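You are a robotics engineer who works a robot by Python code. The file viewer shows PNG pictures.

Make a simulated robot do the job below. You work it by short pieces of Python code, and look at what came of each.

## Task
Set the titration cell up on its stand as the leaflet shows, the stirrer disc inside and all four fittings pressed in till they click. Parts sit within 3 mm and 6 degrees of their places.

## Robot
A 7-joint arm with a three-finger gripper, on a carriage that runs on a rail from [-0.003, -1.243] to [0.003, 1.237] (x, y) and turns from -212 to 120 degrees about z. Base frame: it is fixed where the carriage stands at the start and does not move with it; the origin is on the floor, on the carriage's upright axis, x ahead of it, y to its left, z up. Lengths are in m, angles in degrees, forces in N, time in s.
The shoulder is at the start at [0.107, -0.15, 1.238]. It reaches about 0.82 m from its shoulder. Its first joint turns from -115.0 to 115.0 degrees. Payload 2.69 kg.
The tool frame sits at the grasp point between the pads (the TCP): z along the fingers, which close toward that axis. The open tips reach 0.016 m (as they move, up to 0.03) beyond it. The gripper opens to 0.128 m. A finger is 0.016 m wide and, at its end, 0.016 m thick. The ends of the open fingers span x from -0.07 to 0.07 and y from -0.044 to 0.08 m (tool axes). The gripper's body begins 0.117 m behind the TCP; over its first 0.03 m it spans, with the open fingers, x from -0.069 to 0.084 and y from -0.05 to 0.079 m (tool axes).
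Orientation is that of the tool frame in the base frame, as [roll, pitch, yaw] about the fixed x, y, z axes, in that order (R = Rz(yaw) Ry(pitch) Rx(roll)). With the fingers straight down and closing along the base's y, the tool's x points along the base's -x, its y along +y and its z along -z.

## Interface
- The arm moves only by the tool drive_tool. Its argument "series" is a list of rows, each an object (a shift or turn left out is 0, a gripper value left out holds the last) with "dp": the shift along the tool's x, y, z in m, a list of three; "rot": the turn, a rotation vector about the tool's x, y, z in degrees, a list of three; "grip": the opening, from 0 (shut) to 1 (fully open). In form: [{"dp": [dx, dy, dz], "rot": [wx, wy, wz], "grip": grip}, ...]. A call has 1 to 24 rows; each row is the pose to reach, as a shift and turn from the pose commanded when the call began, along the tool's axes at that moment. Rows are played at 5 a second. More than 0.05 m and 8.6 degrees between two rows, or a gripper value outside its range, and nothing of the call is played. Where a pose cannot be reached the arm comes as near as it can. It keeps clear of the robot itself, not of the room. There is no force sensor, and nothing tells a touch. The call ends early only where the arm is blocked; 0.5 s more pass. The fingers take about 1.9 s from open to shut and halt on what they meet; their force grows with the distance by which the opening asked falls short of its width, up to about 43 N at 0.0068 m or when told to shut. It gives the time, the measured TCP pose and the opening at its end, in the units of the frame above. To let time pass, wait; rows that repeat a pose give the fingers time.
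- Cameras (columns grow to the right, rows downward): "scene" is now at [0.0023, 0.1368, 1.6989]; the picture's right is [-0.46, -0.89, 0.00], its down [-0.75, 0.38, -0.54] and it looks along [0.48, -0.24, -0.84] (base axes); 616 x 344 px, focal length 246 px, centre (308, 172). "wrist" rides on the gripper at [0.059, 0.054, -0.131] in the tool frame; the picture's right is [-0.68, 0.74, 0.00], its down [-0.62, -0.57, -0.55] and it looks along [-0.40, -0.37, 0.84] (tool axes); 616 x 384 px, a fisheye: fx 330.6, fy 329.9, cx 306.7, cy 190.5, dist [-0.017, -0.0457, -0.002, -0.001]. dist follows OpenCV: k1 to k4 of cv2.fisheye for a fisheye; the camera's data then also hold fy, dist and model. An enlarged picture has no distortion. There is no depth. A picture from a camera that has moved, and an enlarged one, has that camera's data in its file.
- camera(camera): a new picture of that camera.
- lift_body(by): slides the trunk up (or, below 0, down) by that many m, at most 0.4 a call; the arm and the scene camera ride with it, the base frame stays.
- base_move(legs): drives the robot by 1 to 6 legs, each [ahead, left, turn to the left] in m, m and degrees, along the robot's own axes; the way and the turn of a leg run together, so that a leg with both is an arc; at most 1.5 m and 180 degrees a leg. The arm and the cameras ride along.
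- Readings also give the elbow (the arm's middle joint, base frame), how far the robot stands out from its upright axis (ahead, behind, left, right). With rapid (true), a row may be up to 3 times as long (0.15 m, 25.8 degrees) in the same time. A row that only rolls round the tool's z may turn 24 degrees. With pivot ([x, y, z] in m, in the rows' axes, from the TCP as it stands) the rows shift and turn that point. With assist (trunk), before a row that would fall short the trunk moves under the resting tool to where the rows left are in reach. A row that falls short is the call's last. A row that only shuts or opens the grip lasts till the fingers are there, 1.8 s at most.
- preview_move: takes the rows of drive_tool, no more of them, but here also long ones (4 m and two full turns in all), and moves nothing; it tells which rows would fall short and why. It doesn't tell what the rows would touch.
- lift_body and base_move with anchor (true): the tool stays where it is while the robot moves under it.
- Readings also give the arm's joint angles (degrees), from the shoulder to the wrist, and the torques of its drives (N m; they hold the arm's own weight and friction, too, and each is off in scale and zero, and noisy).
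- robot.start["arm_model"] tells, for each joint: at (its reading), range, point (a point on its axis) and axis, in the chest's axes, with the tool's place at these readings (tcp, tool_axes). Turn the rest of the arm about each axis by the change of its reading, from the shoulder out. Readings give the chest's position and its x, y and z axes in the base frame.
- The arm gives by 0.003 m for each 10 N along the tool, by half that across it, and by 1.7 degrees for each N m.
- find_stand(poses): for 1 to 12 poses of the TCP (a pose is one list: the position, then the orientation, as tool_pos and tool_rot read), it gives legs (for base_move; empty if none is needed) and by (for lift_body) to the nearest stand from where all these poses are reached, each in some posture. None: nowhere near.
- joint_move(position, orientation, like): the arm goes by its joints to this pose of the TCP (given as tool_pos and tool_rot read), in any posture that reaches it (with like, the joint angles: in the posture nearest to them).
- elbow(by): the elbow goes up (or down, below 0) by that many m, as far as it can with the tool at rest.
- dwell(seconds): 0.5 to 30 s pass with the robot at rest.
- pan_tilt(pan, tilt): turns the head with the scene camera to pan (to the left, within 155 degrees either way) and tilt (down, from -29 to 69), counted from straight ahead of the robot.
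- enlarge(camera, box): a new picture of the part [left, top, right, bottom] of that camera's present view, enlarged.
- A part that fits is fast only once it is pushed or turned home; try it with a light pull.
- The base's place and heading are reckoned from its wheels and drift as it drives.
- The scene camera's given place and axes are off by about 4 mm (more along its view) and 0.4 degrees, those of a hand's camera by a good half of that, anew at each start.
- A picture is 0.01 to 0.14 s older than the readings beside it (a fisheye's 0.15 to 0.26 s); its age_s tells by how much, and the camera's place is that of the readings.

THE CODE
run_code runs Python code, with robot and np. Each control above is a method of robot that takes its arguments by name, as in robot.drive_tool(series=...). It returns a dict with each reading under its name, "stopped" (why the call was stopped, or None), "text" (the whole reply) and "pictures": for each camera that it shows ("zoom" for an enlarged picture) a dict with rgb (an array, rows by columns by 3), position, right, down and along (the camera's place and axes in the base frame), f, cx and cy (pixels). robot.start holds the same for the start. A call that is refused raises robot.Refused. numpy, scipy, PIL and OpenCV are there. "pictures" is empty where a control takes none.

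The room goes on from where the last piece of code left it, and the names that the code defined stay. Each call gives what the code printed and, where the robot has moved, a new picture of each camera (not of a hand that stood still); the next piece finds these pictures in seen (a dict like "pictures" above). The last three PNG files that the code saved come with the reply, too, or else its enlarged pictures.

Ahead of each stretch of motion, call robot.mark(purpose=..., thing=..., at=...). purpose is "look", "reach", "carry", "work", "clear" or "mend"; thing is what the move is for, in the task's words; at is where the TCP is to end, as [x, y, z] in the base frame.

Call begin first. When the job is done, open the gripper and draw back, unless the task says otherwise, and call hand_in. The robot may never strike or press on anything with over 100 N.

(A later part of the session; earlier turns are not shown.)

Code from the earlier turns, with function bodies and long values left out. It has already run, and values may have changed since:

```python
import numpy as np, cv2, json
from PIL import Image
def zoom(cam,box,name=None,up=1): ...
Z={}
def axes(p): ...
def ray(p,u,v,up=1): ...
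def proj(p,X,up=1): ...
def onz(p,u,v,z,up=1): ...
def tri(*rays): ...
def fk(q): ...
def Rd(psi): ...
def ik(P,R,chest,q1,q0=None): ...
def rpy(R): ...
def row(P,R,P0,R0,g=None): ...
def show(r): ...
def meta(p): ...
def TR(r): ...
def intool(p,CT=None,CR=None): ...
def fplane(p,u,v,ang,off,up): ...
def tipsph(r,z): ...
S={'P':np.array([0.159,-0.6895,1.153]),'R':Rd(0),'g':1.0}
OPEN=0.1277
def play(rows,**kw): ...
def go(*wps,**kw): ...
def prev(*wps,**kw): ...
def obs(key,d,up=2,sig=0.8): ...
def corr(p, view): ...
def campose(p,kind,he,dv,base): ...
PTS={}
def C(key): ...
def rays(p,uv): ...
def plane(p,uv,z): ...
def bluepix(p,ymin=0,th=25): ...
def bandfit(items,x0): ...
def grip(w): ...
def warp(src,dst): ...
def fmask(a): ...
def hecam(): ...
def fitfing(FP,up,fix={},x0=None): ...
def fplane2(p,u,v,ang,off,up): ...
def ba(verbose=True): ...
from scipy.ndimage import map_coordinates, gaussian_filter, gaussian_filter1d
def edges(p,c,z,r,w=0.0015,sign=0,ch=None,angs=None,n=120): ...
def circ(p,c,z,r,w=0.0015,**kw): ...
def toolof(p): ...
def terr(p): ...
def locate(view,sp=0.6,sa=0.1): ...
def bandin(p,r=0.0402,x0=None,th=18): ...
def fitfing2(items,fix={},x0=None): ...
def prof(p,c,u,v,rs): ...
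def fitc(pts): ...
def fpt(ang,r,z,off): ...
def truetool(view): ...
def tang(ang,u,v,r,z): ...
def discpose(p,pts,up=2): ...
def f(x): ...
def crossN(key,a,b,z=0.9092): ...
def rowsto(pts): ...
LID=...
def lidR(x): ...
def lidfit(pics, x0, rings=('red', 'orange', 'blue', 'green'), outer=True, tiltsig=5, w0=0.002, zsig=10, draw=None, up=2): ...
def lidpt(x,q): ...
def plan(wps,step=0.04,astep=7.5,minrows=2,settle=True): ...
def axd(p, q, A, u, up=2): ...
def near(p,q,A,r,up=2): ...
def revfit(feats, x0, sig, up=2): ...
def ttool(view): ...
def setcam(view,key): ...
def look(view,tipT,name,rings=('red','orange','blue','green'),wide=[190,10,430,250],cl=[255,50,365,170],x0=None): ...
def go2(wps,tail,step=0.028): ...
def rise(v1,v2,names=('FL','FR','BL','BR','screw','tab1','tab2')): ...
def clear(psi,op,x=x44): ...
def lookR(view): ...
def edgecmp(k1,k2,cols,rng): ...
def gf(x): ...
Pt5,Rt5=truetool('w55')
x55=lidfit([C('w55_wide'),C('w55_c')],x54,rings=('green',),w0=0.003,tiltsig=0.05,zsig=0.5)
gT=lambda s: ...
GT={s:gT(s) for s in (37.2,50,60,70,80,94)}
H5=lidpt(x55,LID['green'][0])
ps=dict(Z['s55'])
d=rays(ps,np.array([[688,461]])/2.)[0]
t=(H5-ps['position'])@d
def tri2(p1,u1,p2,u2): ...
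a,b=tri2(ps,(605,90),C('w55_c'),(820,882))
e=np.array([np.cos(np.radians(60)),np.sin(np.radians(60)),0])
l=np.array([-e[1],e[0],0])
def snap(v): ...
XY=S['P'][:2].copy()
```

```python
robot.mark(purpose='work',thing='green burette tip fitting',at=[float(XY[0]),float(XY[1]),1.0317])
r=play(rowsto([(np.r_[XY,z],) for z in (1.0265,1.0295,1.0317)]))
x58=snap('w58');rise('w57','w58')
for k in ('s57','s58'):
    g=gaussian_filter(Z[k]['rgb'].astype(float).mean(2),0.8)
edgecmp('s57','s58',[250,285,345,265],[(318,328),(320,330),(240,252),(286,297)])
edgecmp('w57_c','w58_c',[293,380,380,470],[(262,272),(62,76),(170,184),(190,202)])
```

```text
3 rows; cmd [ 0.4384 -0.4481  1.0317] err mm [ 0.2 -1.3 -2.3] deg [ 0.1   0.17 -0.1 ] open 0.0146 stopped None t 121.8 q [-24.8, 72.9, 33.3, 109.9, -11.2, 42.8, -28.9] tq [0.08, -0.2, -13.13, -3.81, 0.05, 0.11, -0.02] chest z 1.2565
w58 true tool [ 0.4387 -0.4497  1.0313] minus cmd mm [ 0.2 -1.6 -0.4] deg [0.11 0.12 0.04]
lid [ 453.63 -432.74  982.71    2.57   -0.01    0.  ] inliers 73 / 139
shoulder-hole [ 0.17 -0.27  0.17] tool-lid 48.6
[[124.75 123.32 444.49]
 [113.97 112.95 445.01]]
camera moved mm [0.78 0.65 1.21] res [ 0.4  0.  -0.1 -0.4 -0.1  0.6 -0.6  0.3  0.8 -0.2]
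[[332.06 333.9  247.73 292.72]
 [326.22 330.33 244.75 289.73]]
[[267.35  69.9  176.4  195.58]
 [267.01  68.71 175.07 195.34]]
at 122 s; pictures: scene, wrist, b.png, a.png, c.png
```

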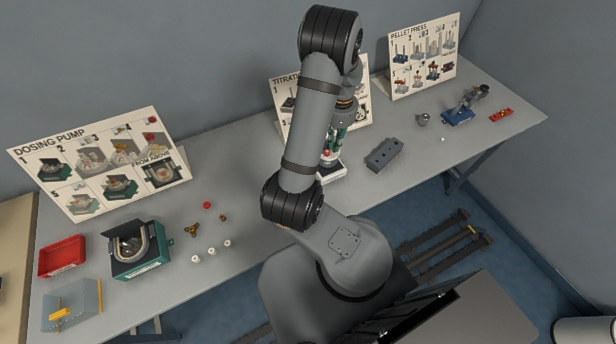

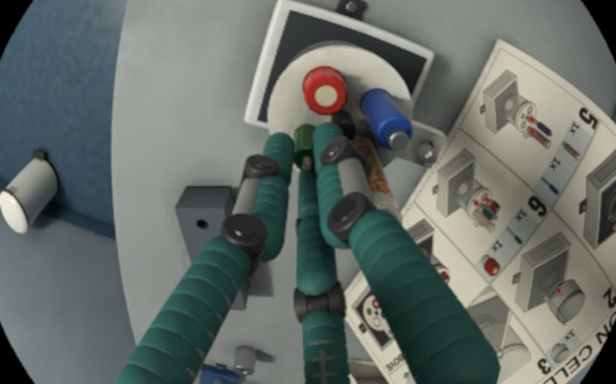

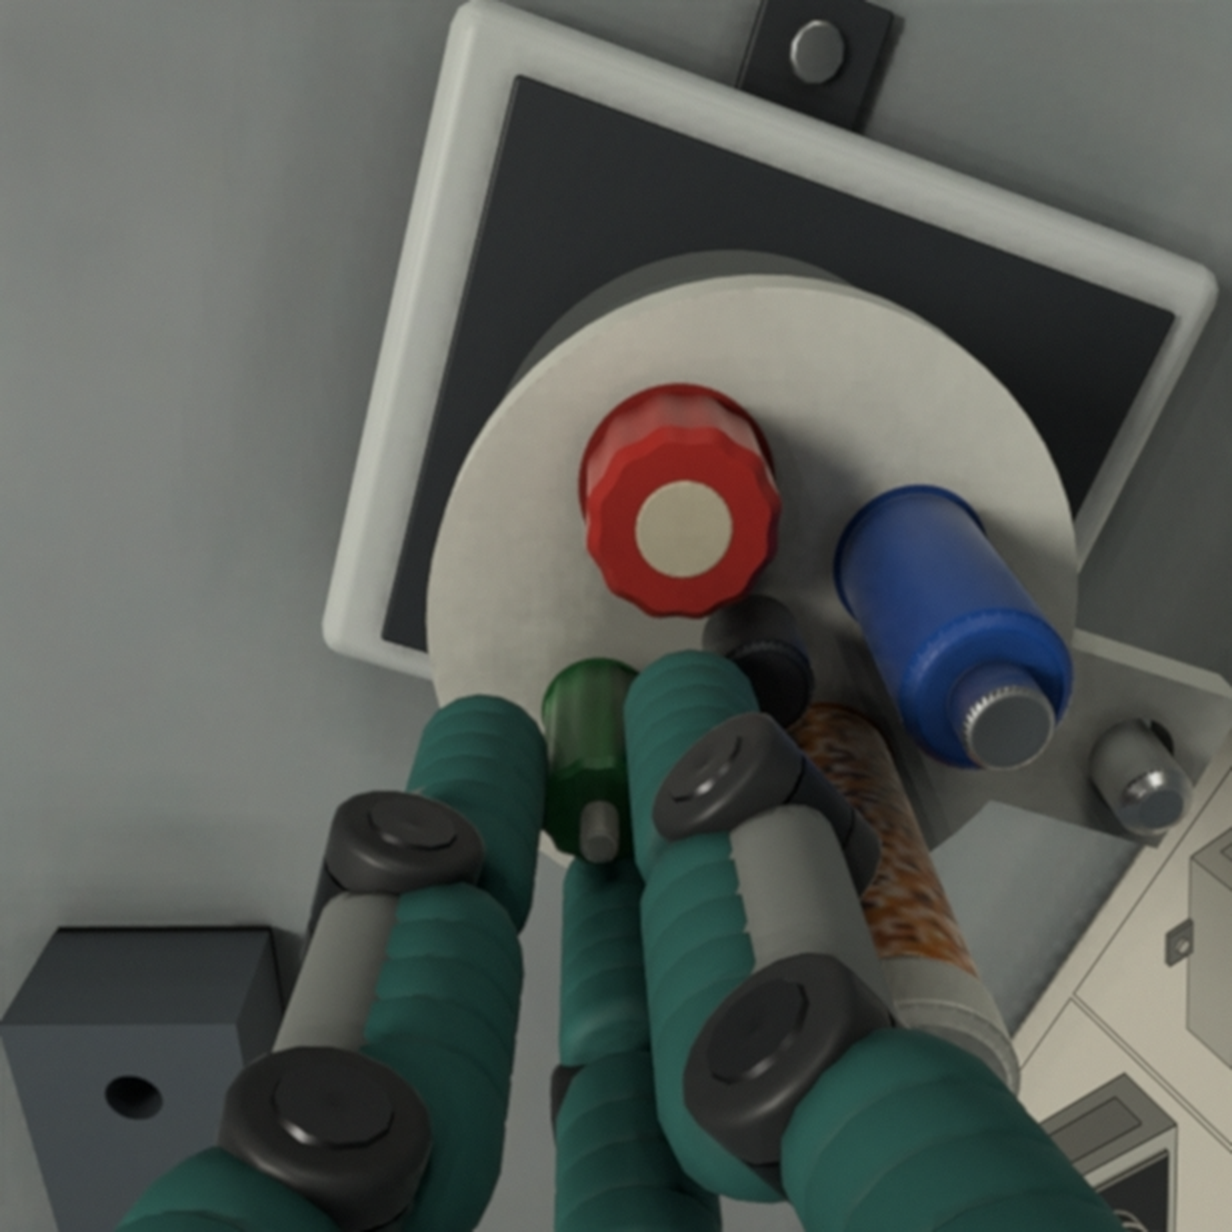

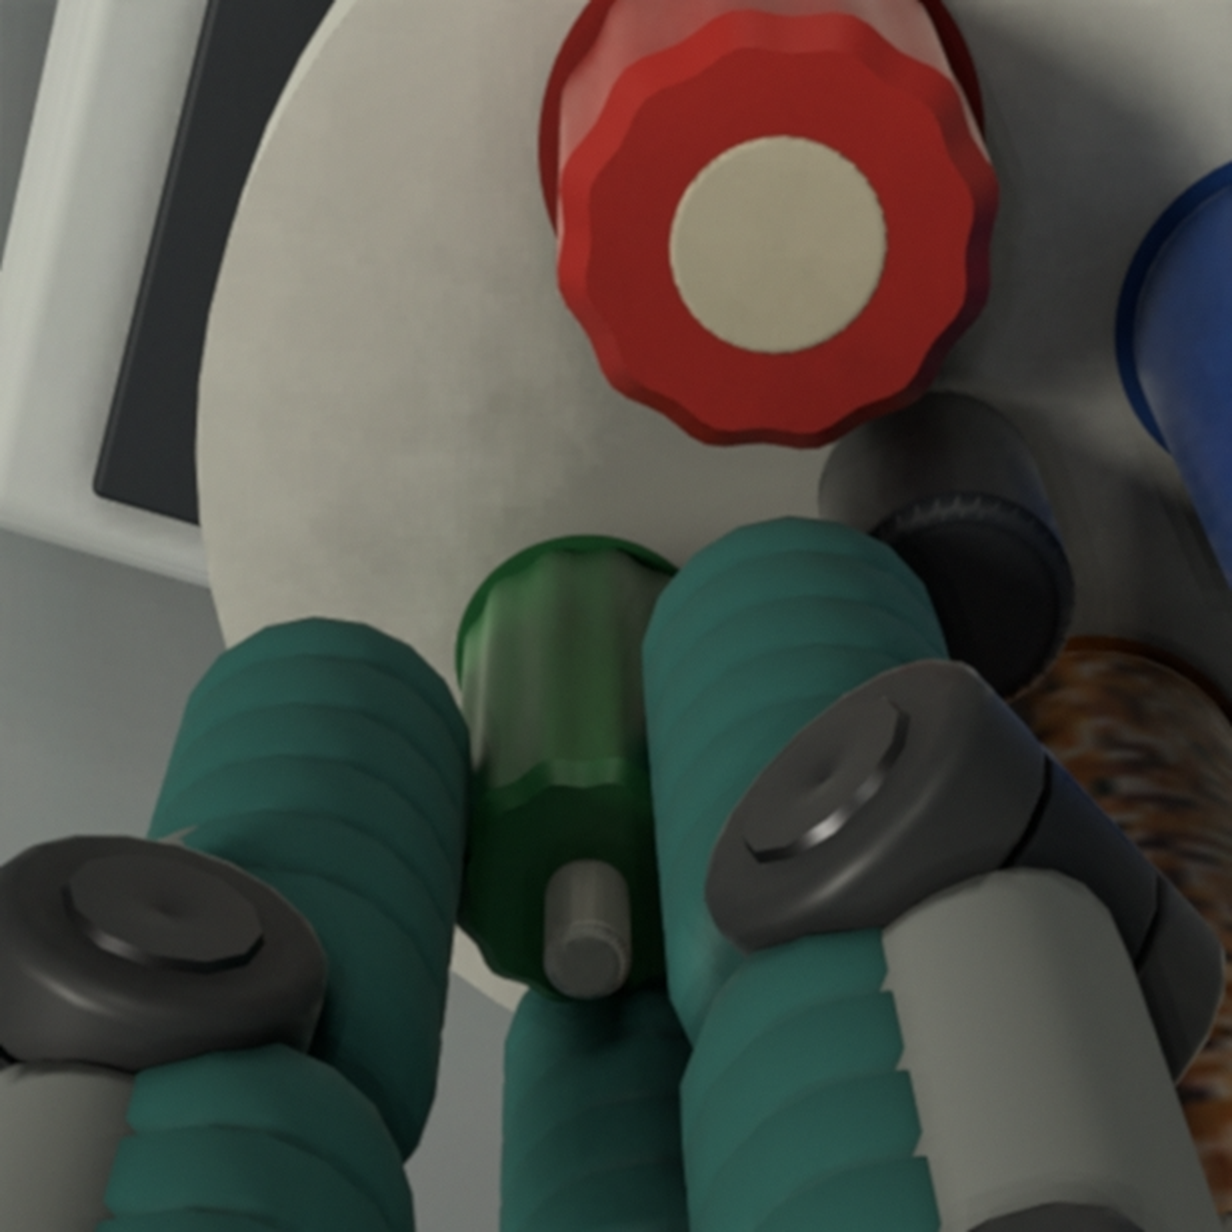

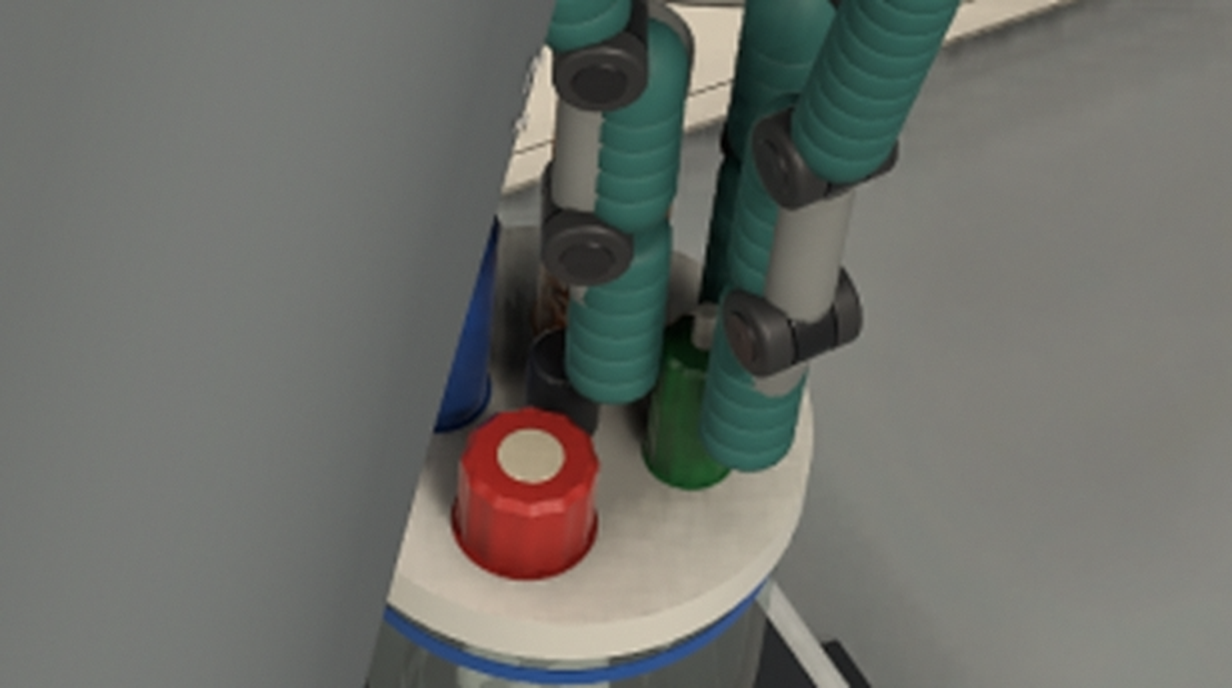

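```python
robot.mark(purpose='work',thing='green burette tip fitting',at=[float(XY[0]),float(XY[1]),1.0273])
r=play(rowsto([(np.r_[XY,z],) for z in (1.029,1.0273)]))
Z['s59']=zoom('scene',[315,130,347,162],'c.png',2)
edgecmp('s57','s59',[250,285,345,265],[(322,338),(324,340),(240,252),(286,297)])
END=np.array([0.375,-0.405,1.17])
rowsE=plan([(np.r_[XY,1.06],-30,0.022),(np.r_[XY,1.095],-30,0.022),((0.420,-0.436,1.14),-30,0.04),(END,-30,0.06)],step=0.028)
for P,R,g in rowsE: print(P.round(4),round(g*OPEN,3))
```

```text
2 rows; cmd [ 0.4384 -0.4481  1.0273] err mm [-0.7 -1.3  2.1] deg [ 0.19  0.12 -0.1 ] open 0.0146 stopped None t 122.2 q [-24.8, 73.0, 33.7, 110.0, -10.9, 42.4, -29.0] tq [0.27, 0.31, -11.34, -3.03, 0.22, -0.13, -0.03] chest z 1.2567
[[329.09 332.78 247.73 292.72]
 [329.97 333.9  248.56 293.4 ]]
[ 0.4384 -0.4481  1.0349] 0.011
[ 0.4384 -0.4481  1.054 ] 0.021
[ 0.4384 -0.4481  1.0804] 0.022
[ 0.4369 -0.4471  1.1065] 0.024
[ 0.4268 -0.4405  1.1299] 0.034
[ 0.4119 -0.4305  1.1491] 0.045
[ 0.3933 -0.4177  1.1626] 0.053
[ 0.3811 -0.4092  1.1681] 0.058
[ 0.3758 -0.4056  1.1698] 0.06
[ 0.375 -0.405  1.17 ] 0.06
at 122 s; pictures: scene, wrist, c.png
```

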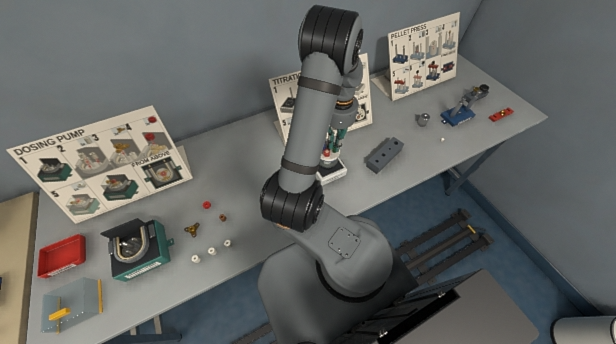

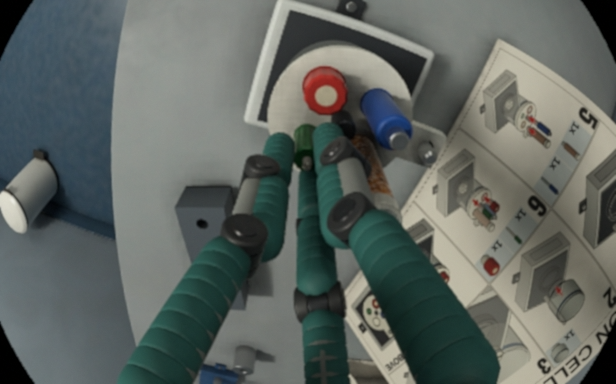

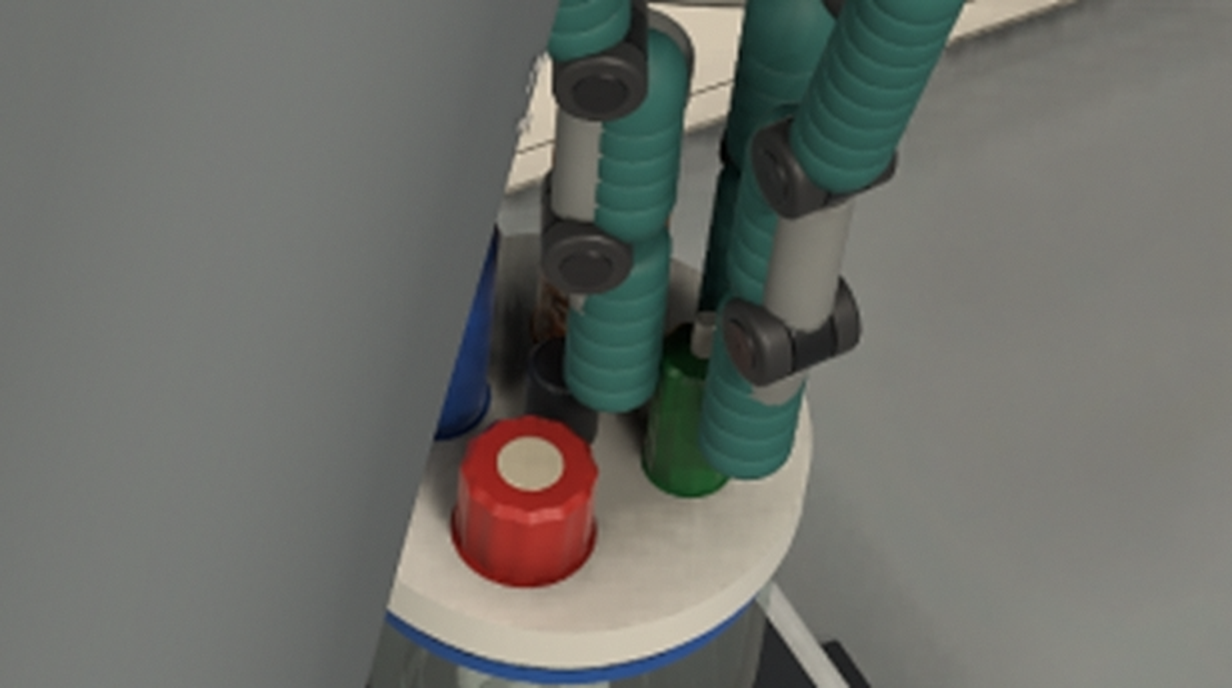

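```python
END=np.array([0.415,-0.375,1.19])
robot.mark(purpose='clear',thing='green burette tip fitting',at=list(map(float,END)))
r=grip(0.022)
if r['opening']>0.019:
    rowsE=plan([(np.r_[XY,1.06],-30,0.022),(np.r_[XY,1.095],-30,0.022),((0.432,-0.428,1.145),-30,0.06),(END,-30,0.125)],step=0.03)
    for P,R,g in rowsE: print(P.round(4),round(g*OPEN,3))
    r=play(rowsE)
Z['s60']=zoom('scene',[300,120,360,185],'c.png',2)
Z['w60_wide']=zoom('wrist',[230,60,390,220],'b.png',2)
```

```text
1 rows; cmd [ 0.4384 -0.4481  1.0273] err mm [-0.6 -1.4  0.5] deg [ 0.19  0.12 -0.1 ] open 0.022 stopped None t 123.0 q [-24.8, 73.1, 33.8, 110.1, -10.8, 42.1, -29.1] tq [-0.57, 0.05, -12.26, -3.06, 0.04, -0.02, 0.0] chest z 1.2566
[ 0.4384 -0.4481  1.0382] 0.022
[ 0.4384 -0.4481  1.0601] 0.022
[ 0.4384 -0.4481  1.0875] 0.022
[ 0.4374 -0.4448  1.1139] 0.029
[ 0.4351 -0.4377  1.1296] 0.043
[ 0.4327 -0.43    1.142 ] 0.057
[ 0.4297 -0.421   1.1547] 0.071
[ 0.4265 -0.4108  1.1666] 0.085
[ 0.4228 -0.3994  1.1769] 0.099
[ 0.4188 -0.387   1.185 ] 0.113
[ 0.4163 -0.379   1.1887] 0.121
[ 0.4152 -0.3756  1.1898] 0.124
[ 0.415 -0.375  1.19 ] 0.125
13 rows; cmd [ 0.415 -0.375  1.19 ] err mm [-0.5 -1.6 -0.9] deg [ 0.19  0.12 -0.1 ] open 0.1248 stopped None t 126.0 q [-25.2, 67.2, 5.5, 110.2, -21.2, 75.9, -33.0] tq [0.4, -0.18, -7.68, -4.87, 0.0, 0.09, -0.05] chest z 1.2566
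at 126 s; pictures: scene, wrist, c.png, b.png
```

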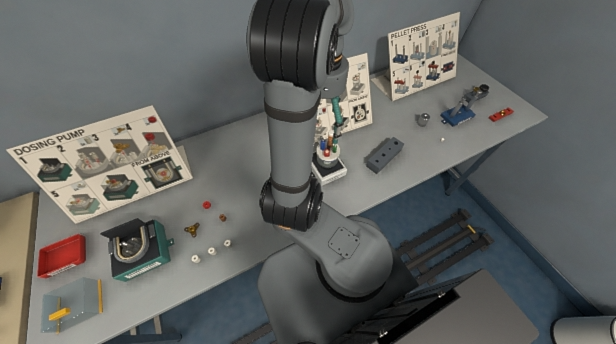

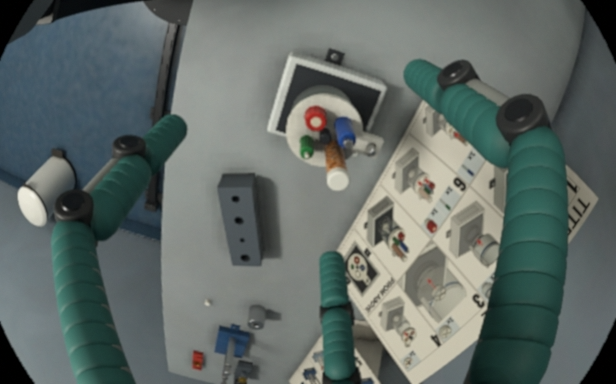

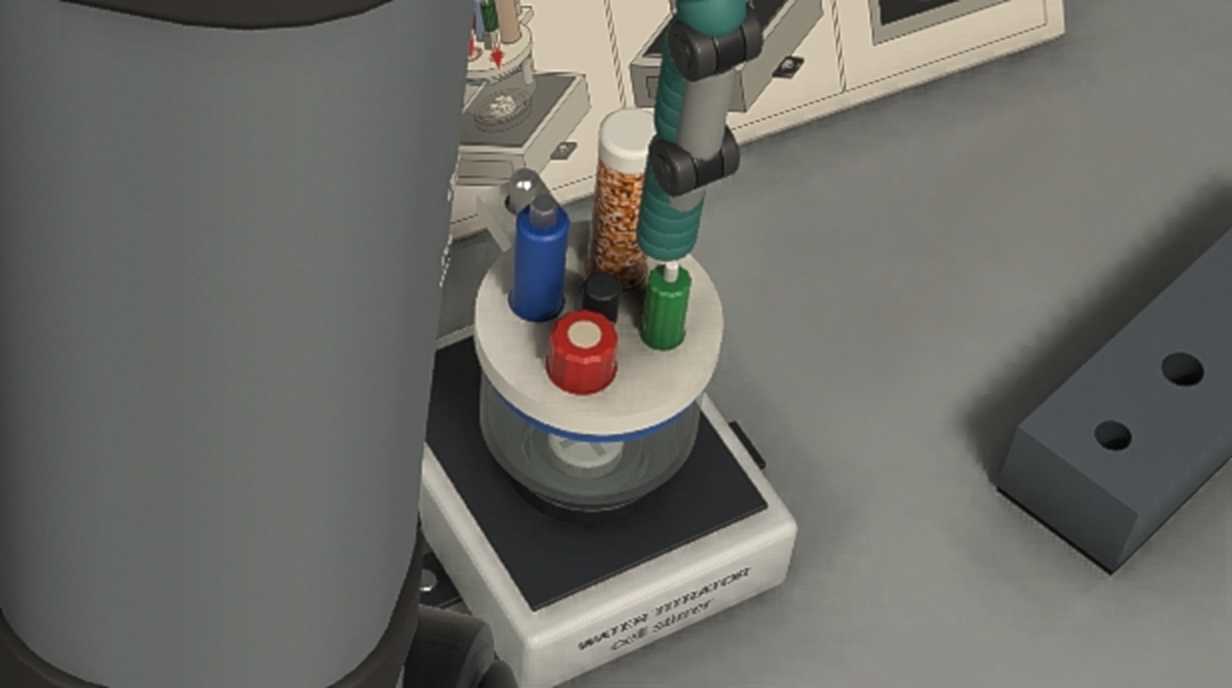

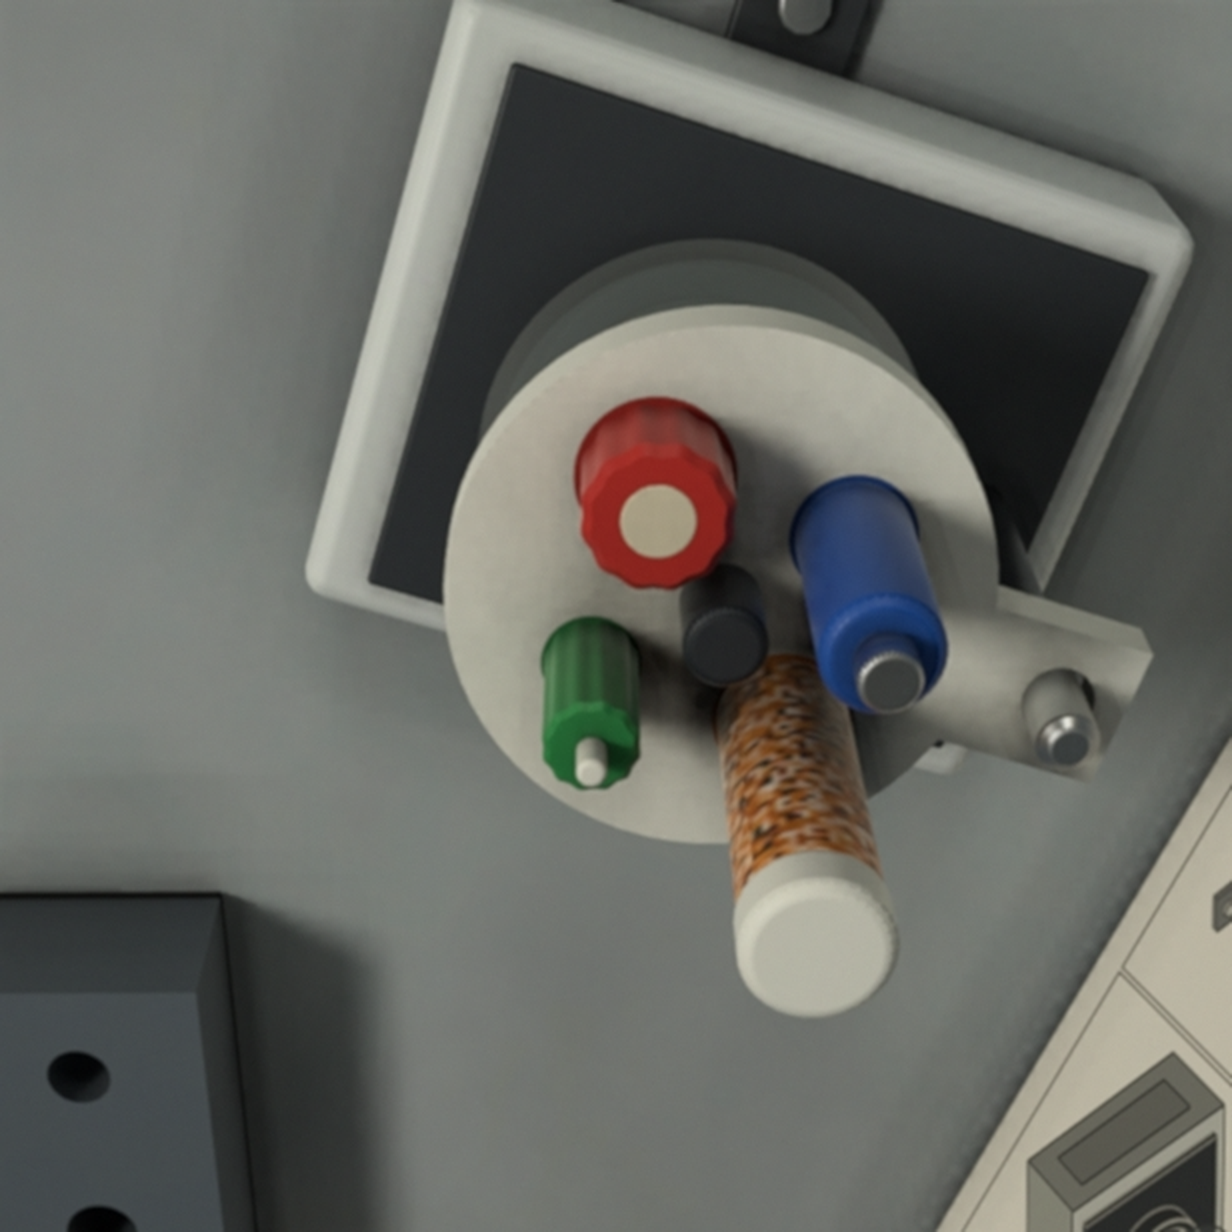

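```python
Z['w61_wide']=zoom('wrist',[255,45,405,195])
setcam('w61','w61_wide')
a=C('w60_wide') if False else None
Z['w61_l']=zoom('wrist',[325,170,455,340],'a.png',2)
Z['s61']=zoom('scene',[313,138,343,178],'c.png',2)
p=C('w61_wide')
x61=lidfit([p],[454.6,-433.8,980.2,0,0,0],rings=('red','blue'),w0=0.003,tiltsig=0.05,zsig=1)
im=Image.fromarray(p['rgb']).resize((1232,1232),Image.LANCZOS)
from PIL import ImageDraw
d=ImageDraw.Draw(im)
for n in ('FL','FR','BL','screw','rod'):
    u=proj(p,PTS[n][None])[0]*2;d.ellipse([u[0]-3,u[1]-3,u[0]+3,u[1]+3],outline=(255,255,0))
for n,h in (('red',0.0183),('green',0.0372),('blue',0.053),('orange',0.072)):
    u=proj(p,lidpt(x61,(*LID[n][0],h))[None])[0]*2;d.ellipse([u[0]-3,u[1]-3,u[0]+3,u[1]+3],outline=(255,0,255))
t=np.linspace(0,2*np.pi,90);U=proj(p,np.array([lidpt(x61,(0.043*np.cos(q),0.043*np.sin(q),0)) for q in t]))*2
for u in U: d.point(tuple(u),fill=(255,0,0))
im.save('b.png')
```

```text
lid [ 454.37 -433.44  980.42   -0.33    0.02    0.  ] inliers 128 / 154
at 126 s; pictures: a.png, c.png, b.png
```

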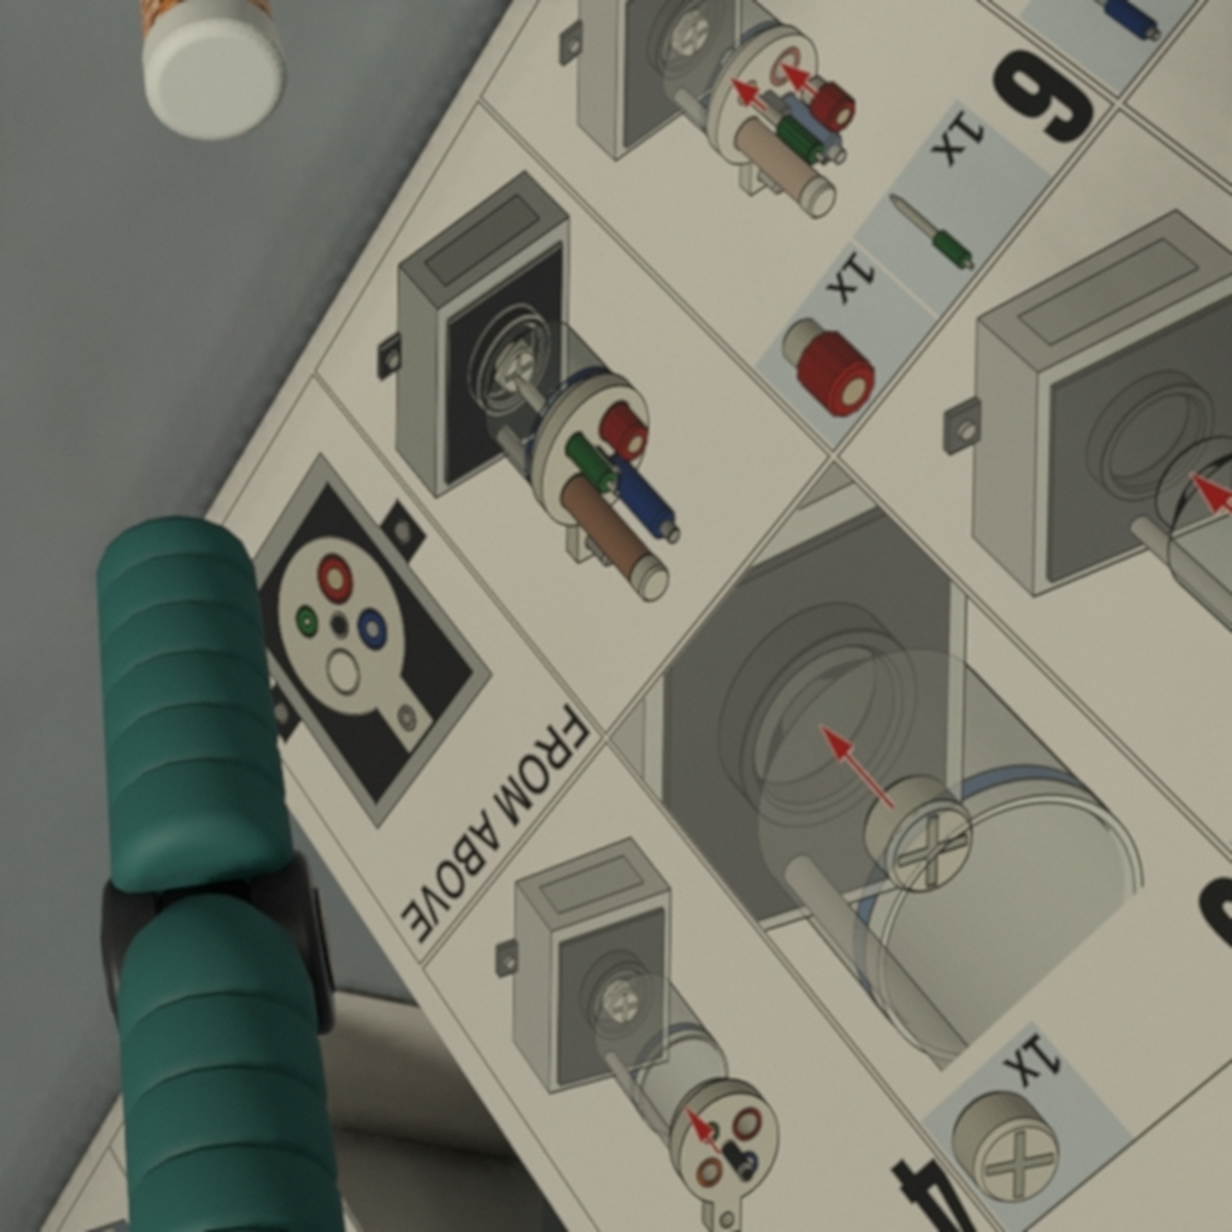

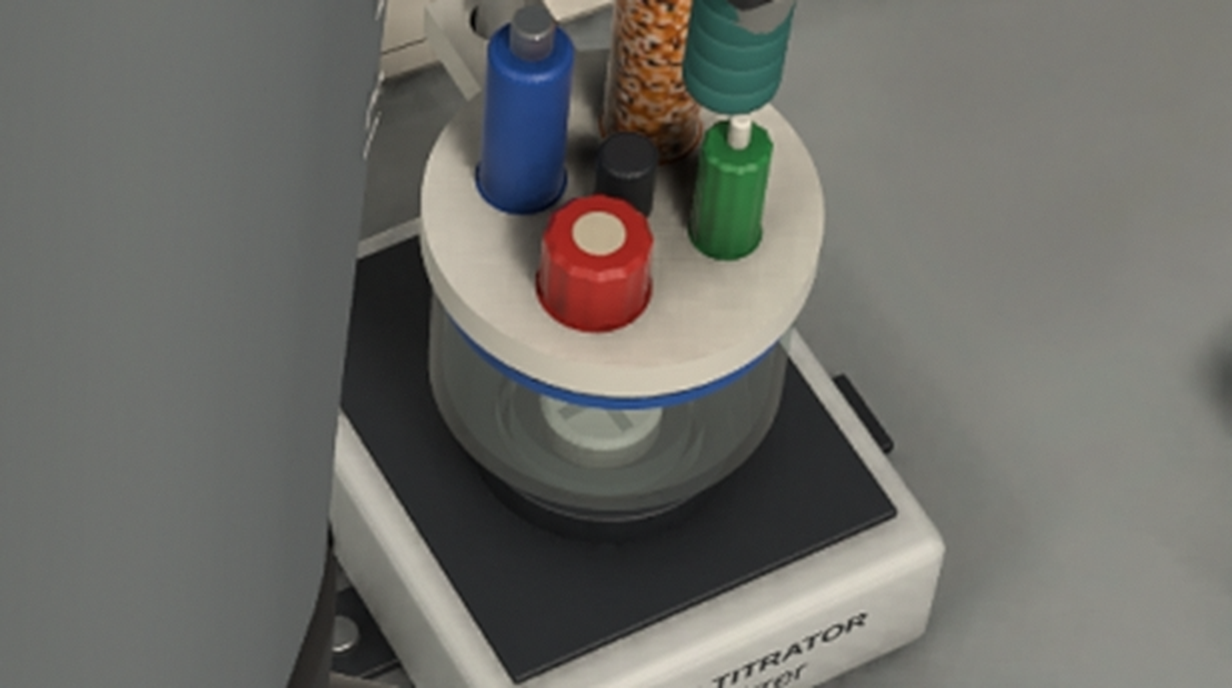

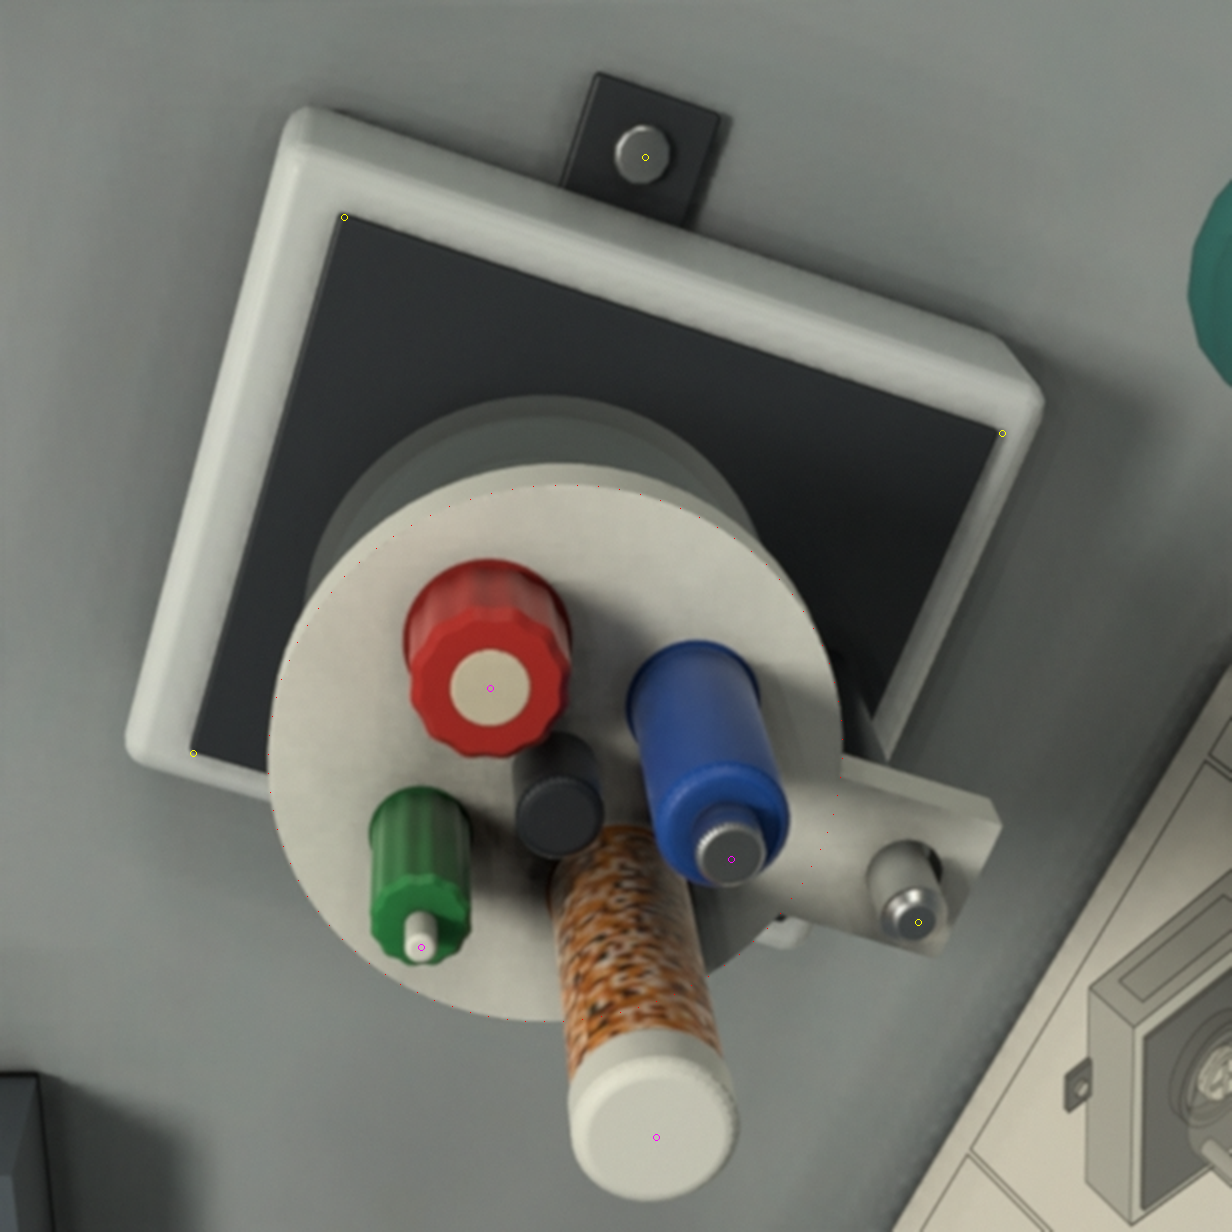

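Request:
hand_in()

```text
Handed in.
```

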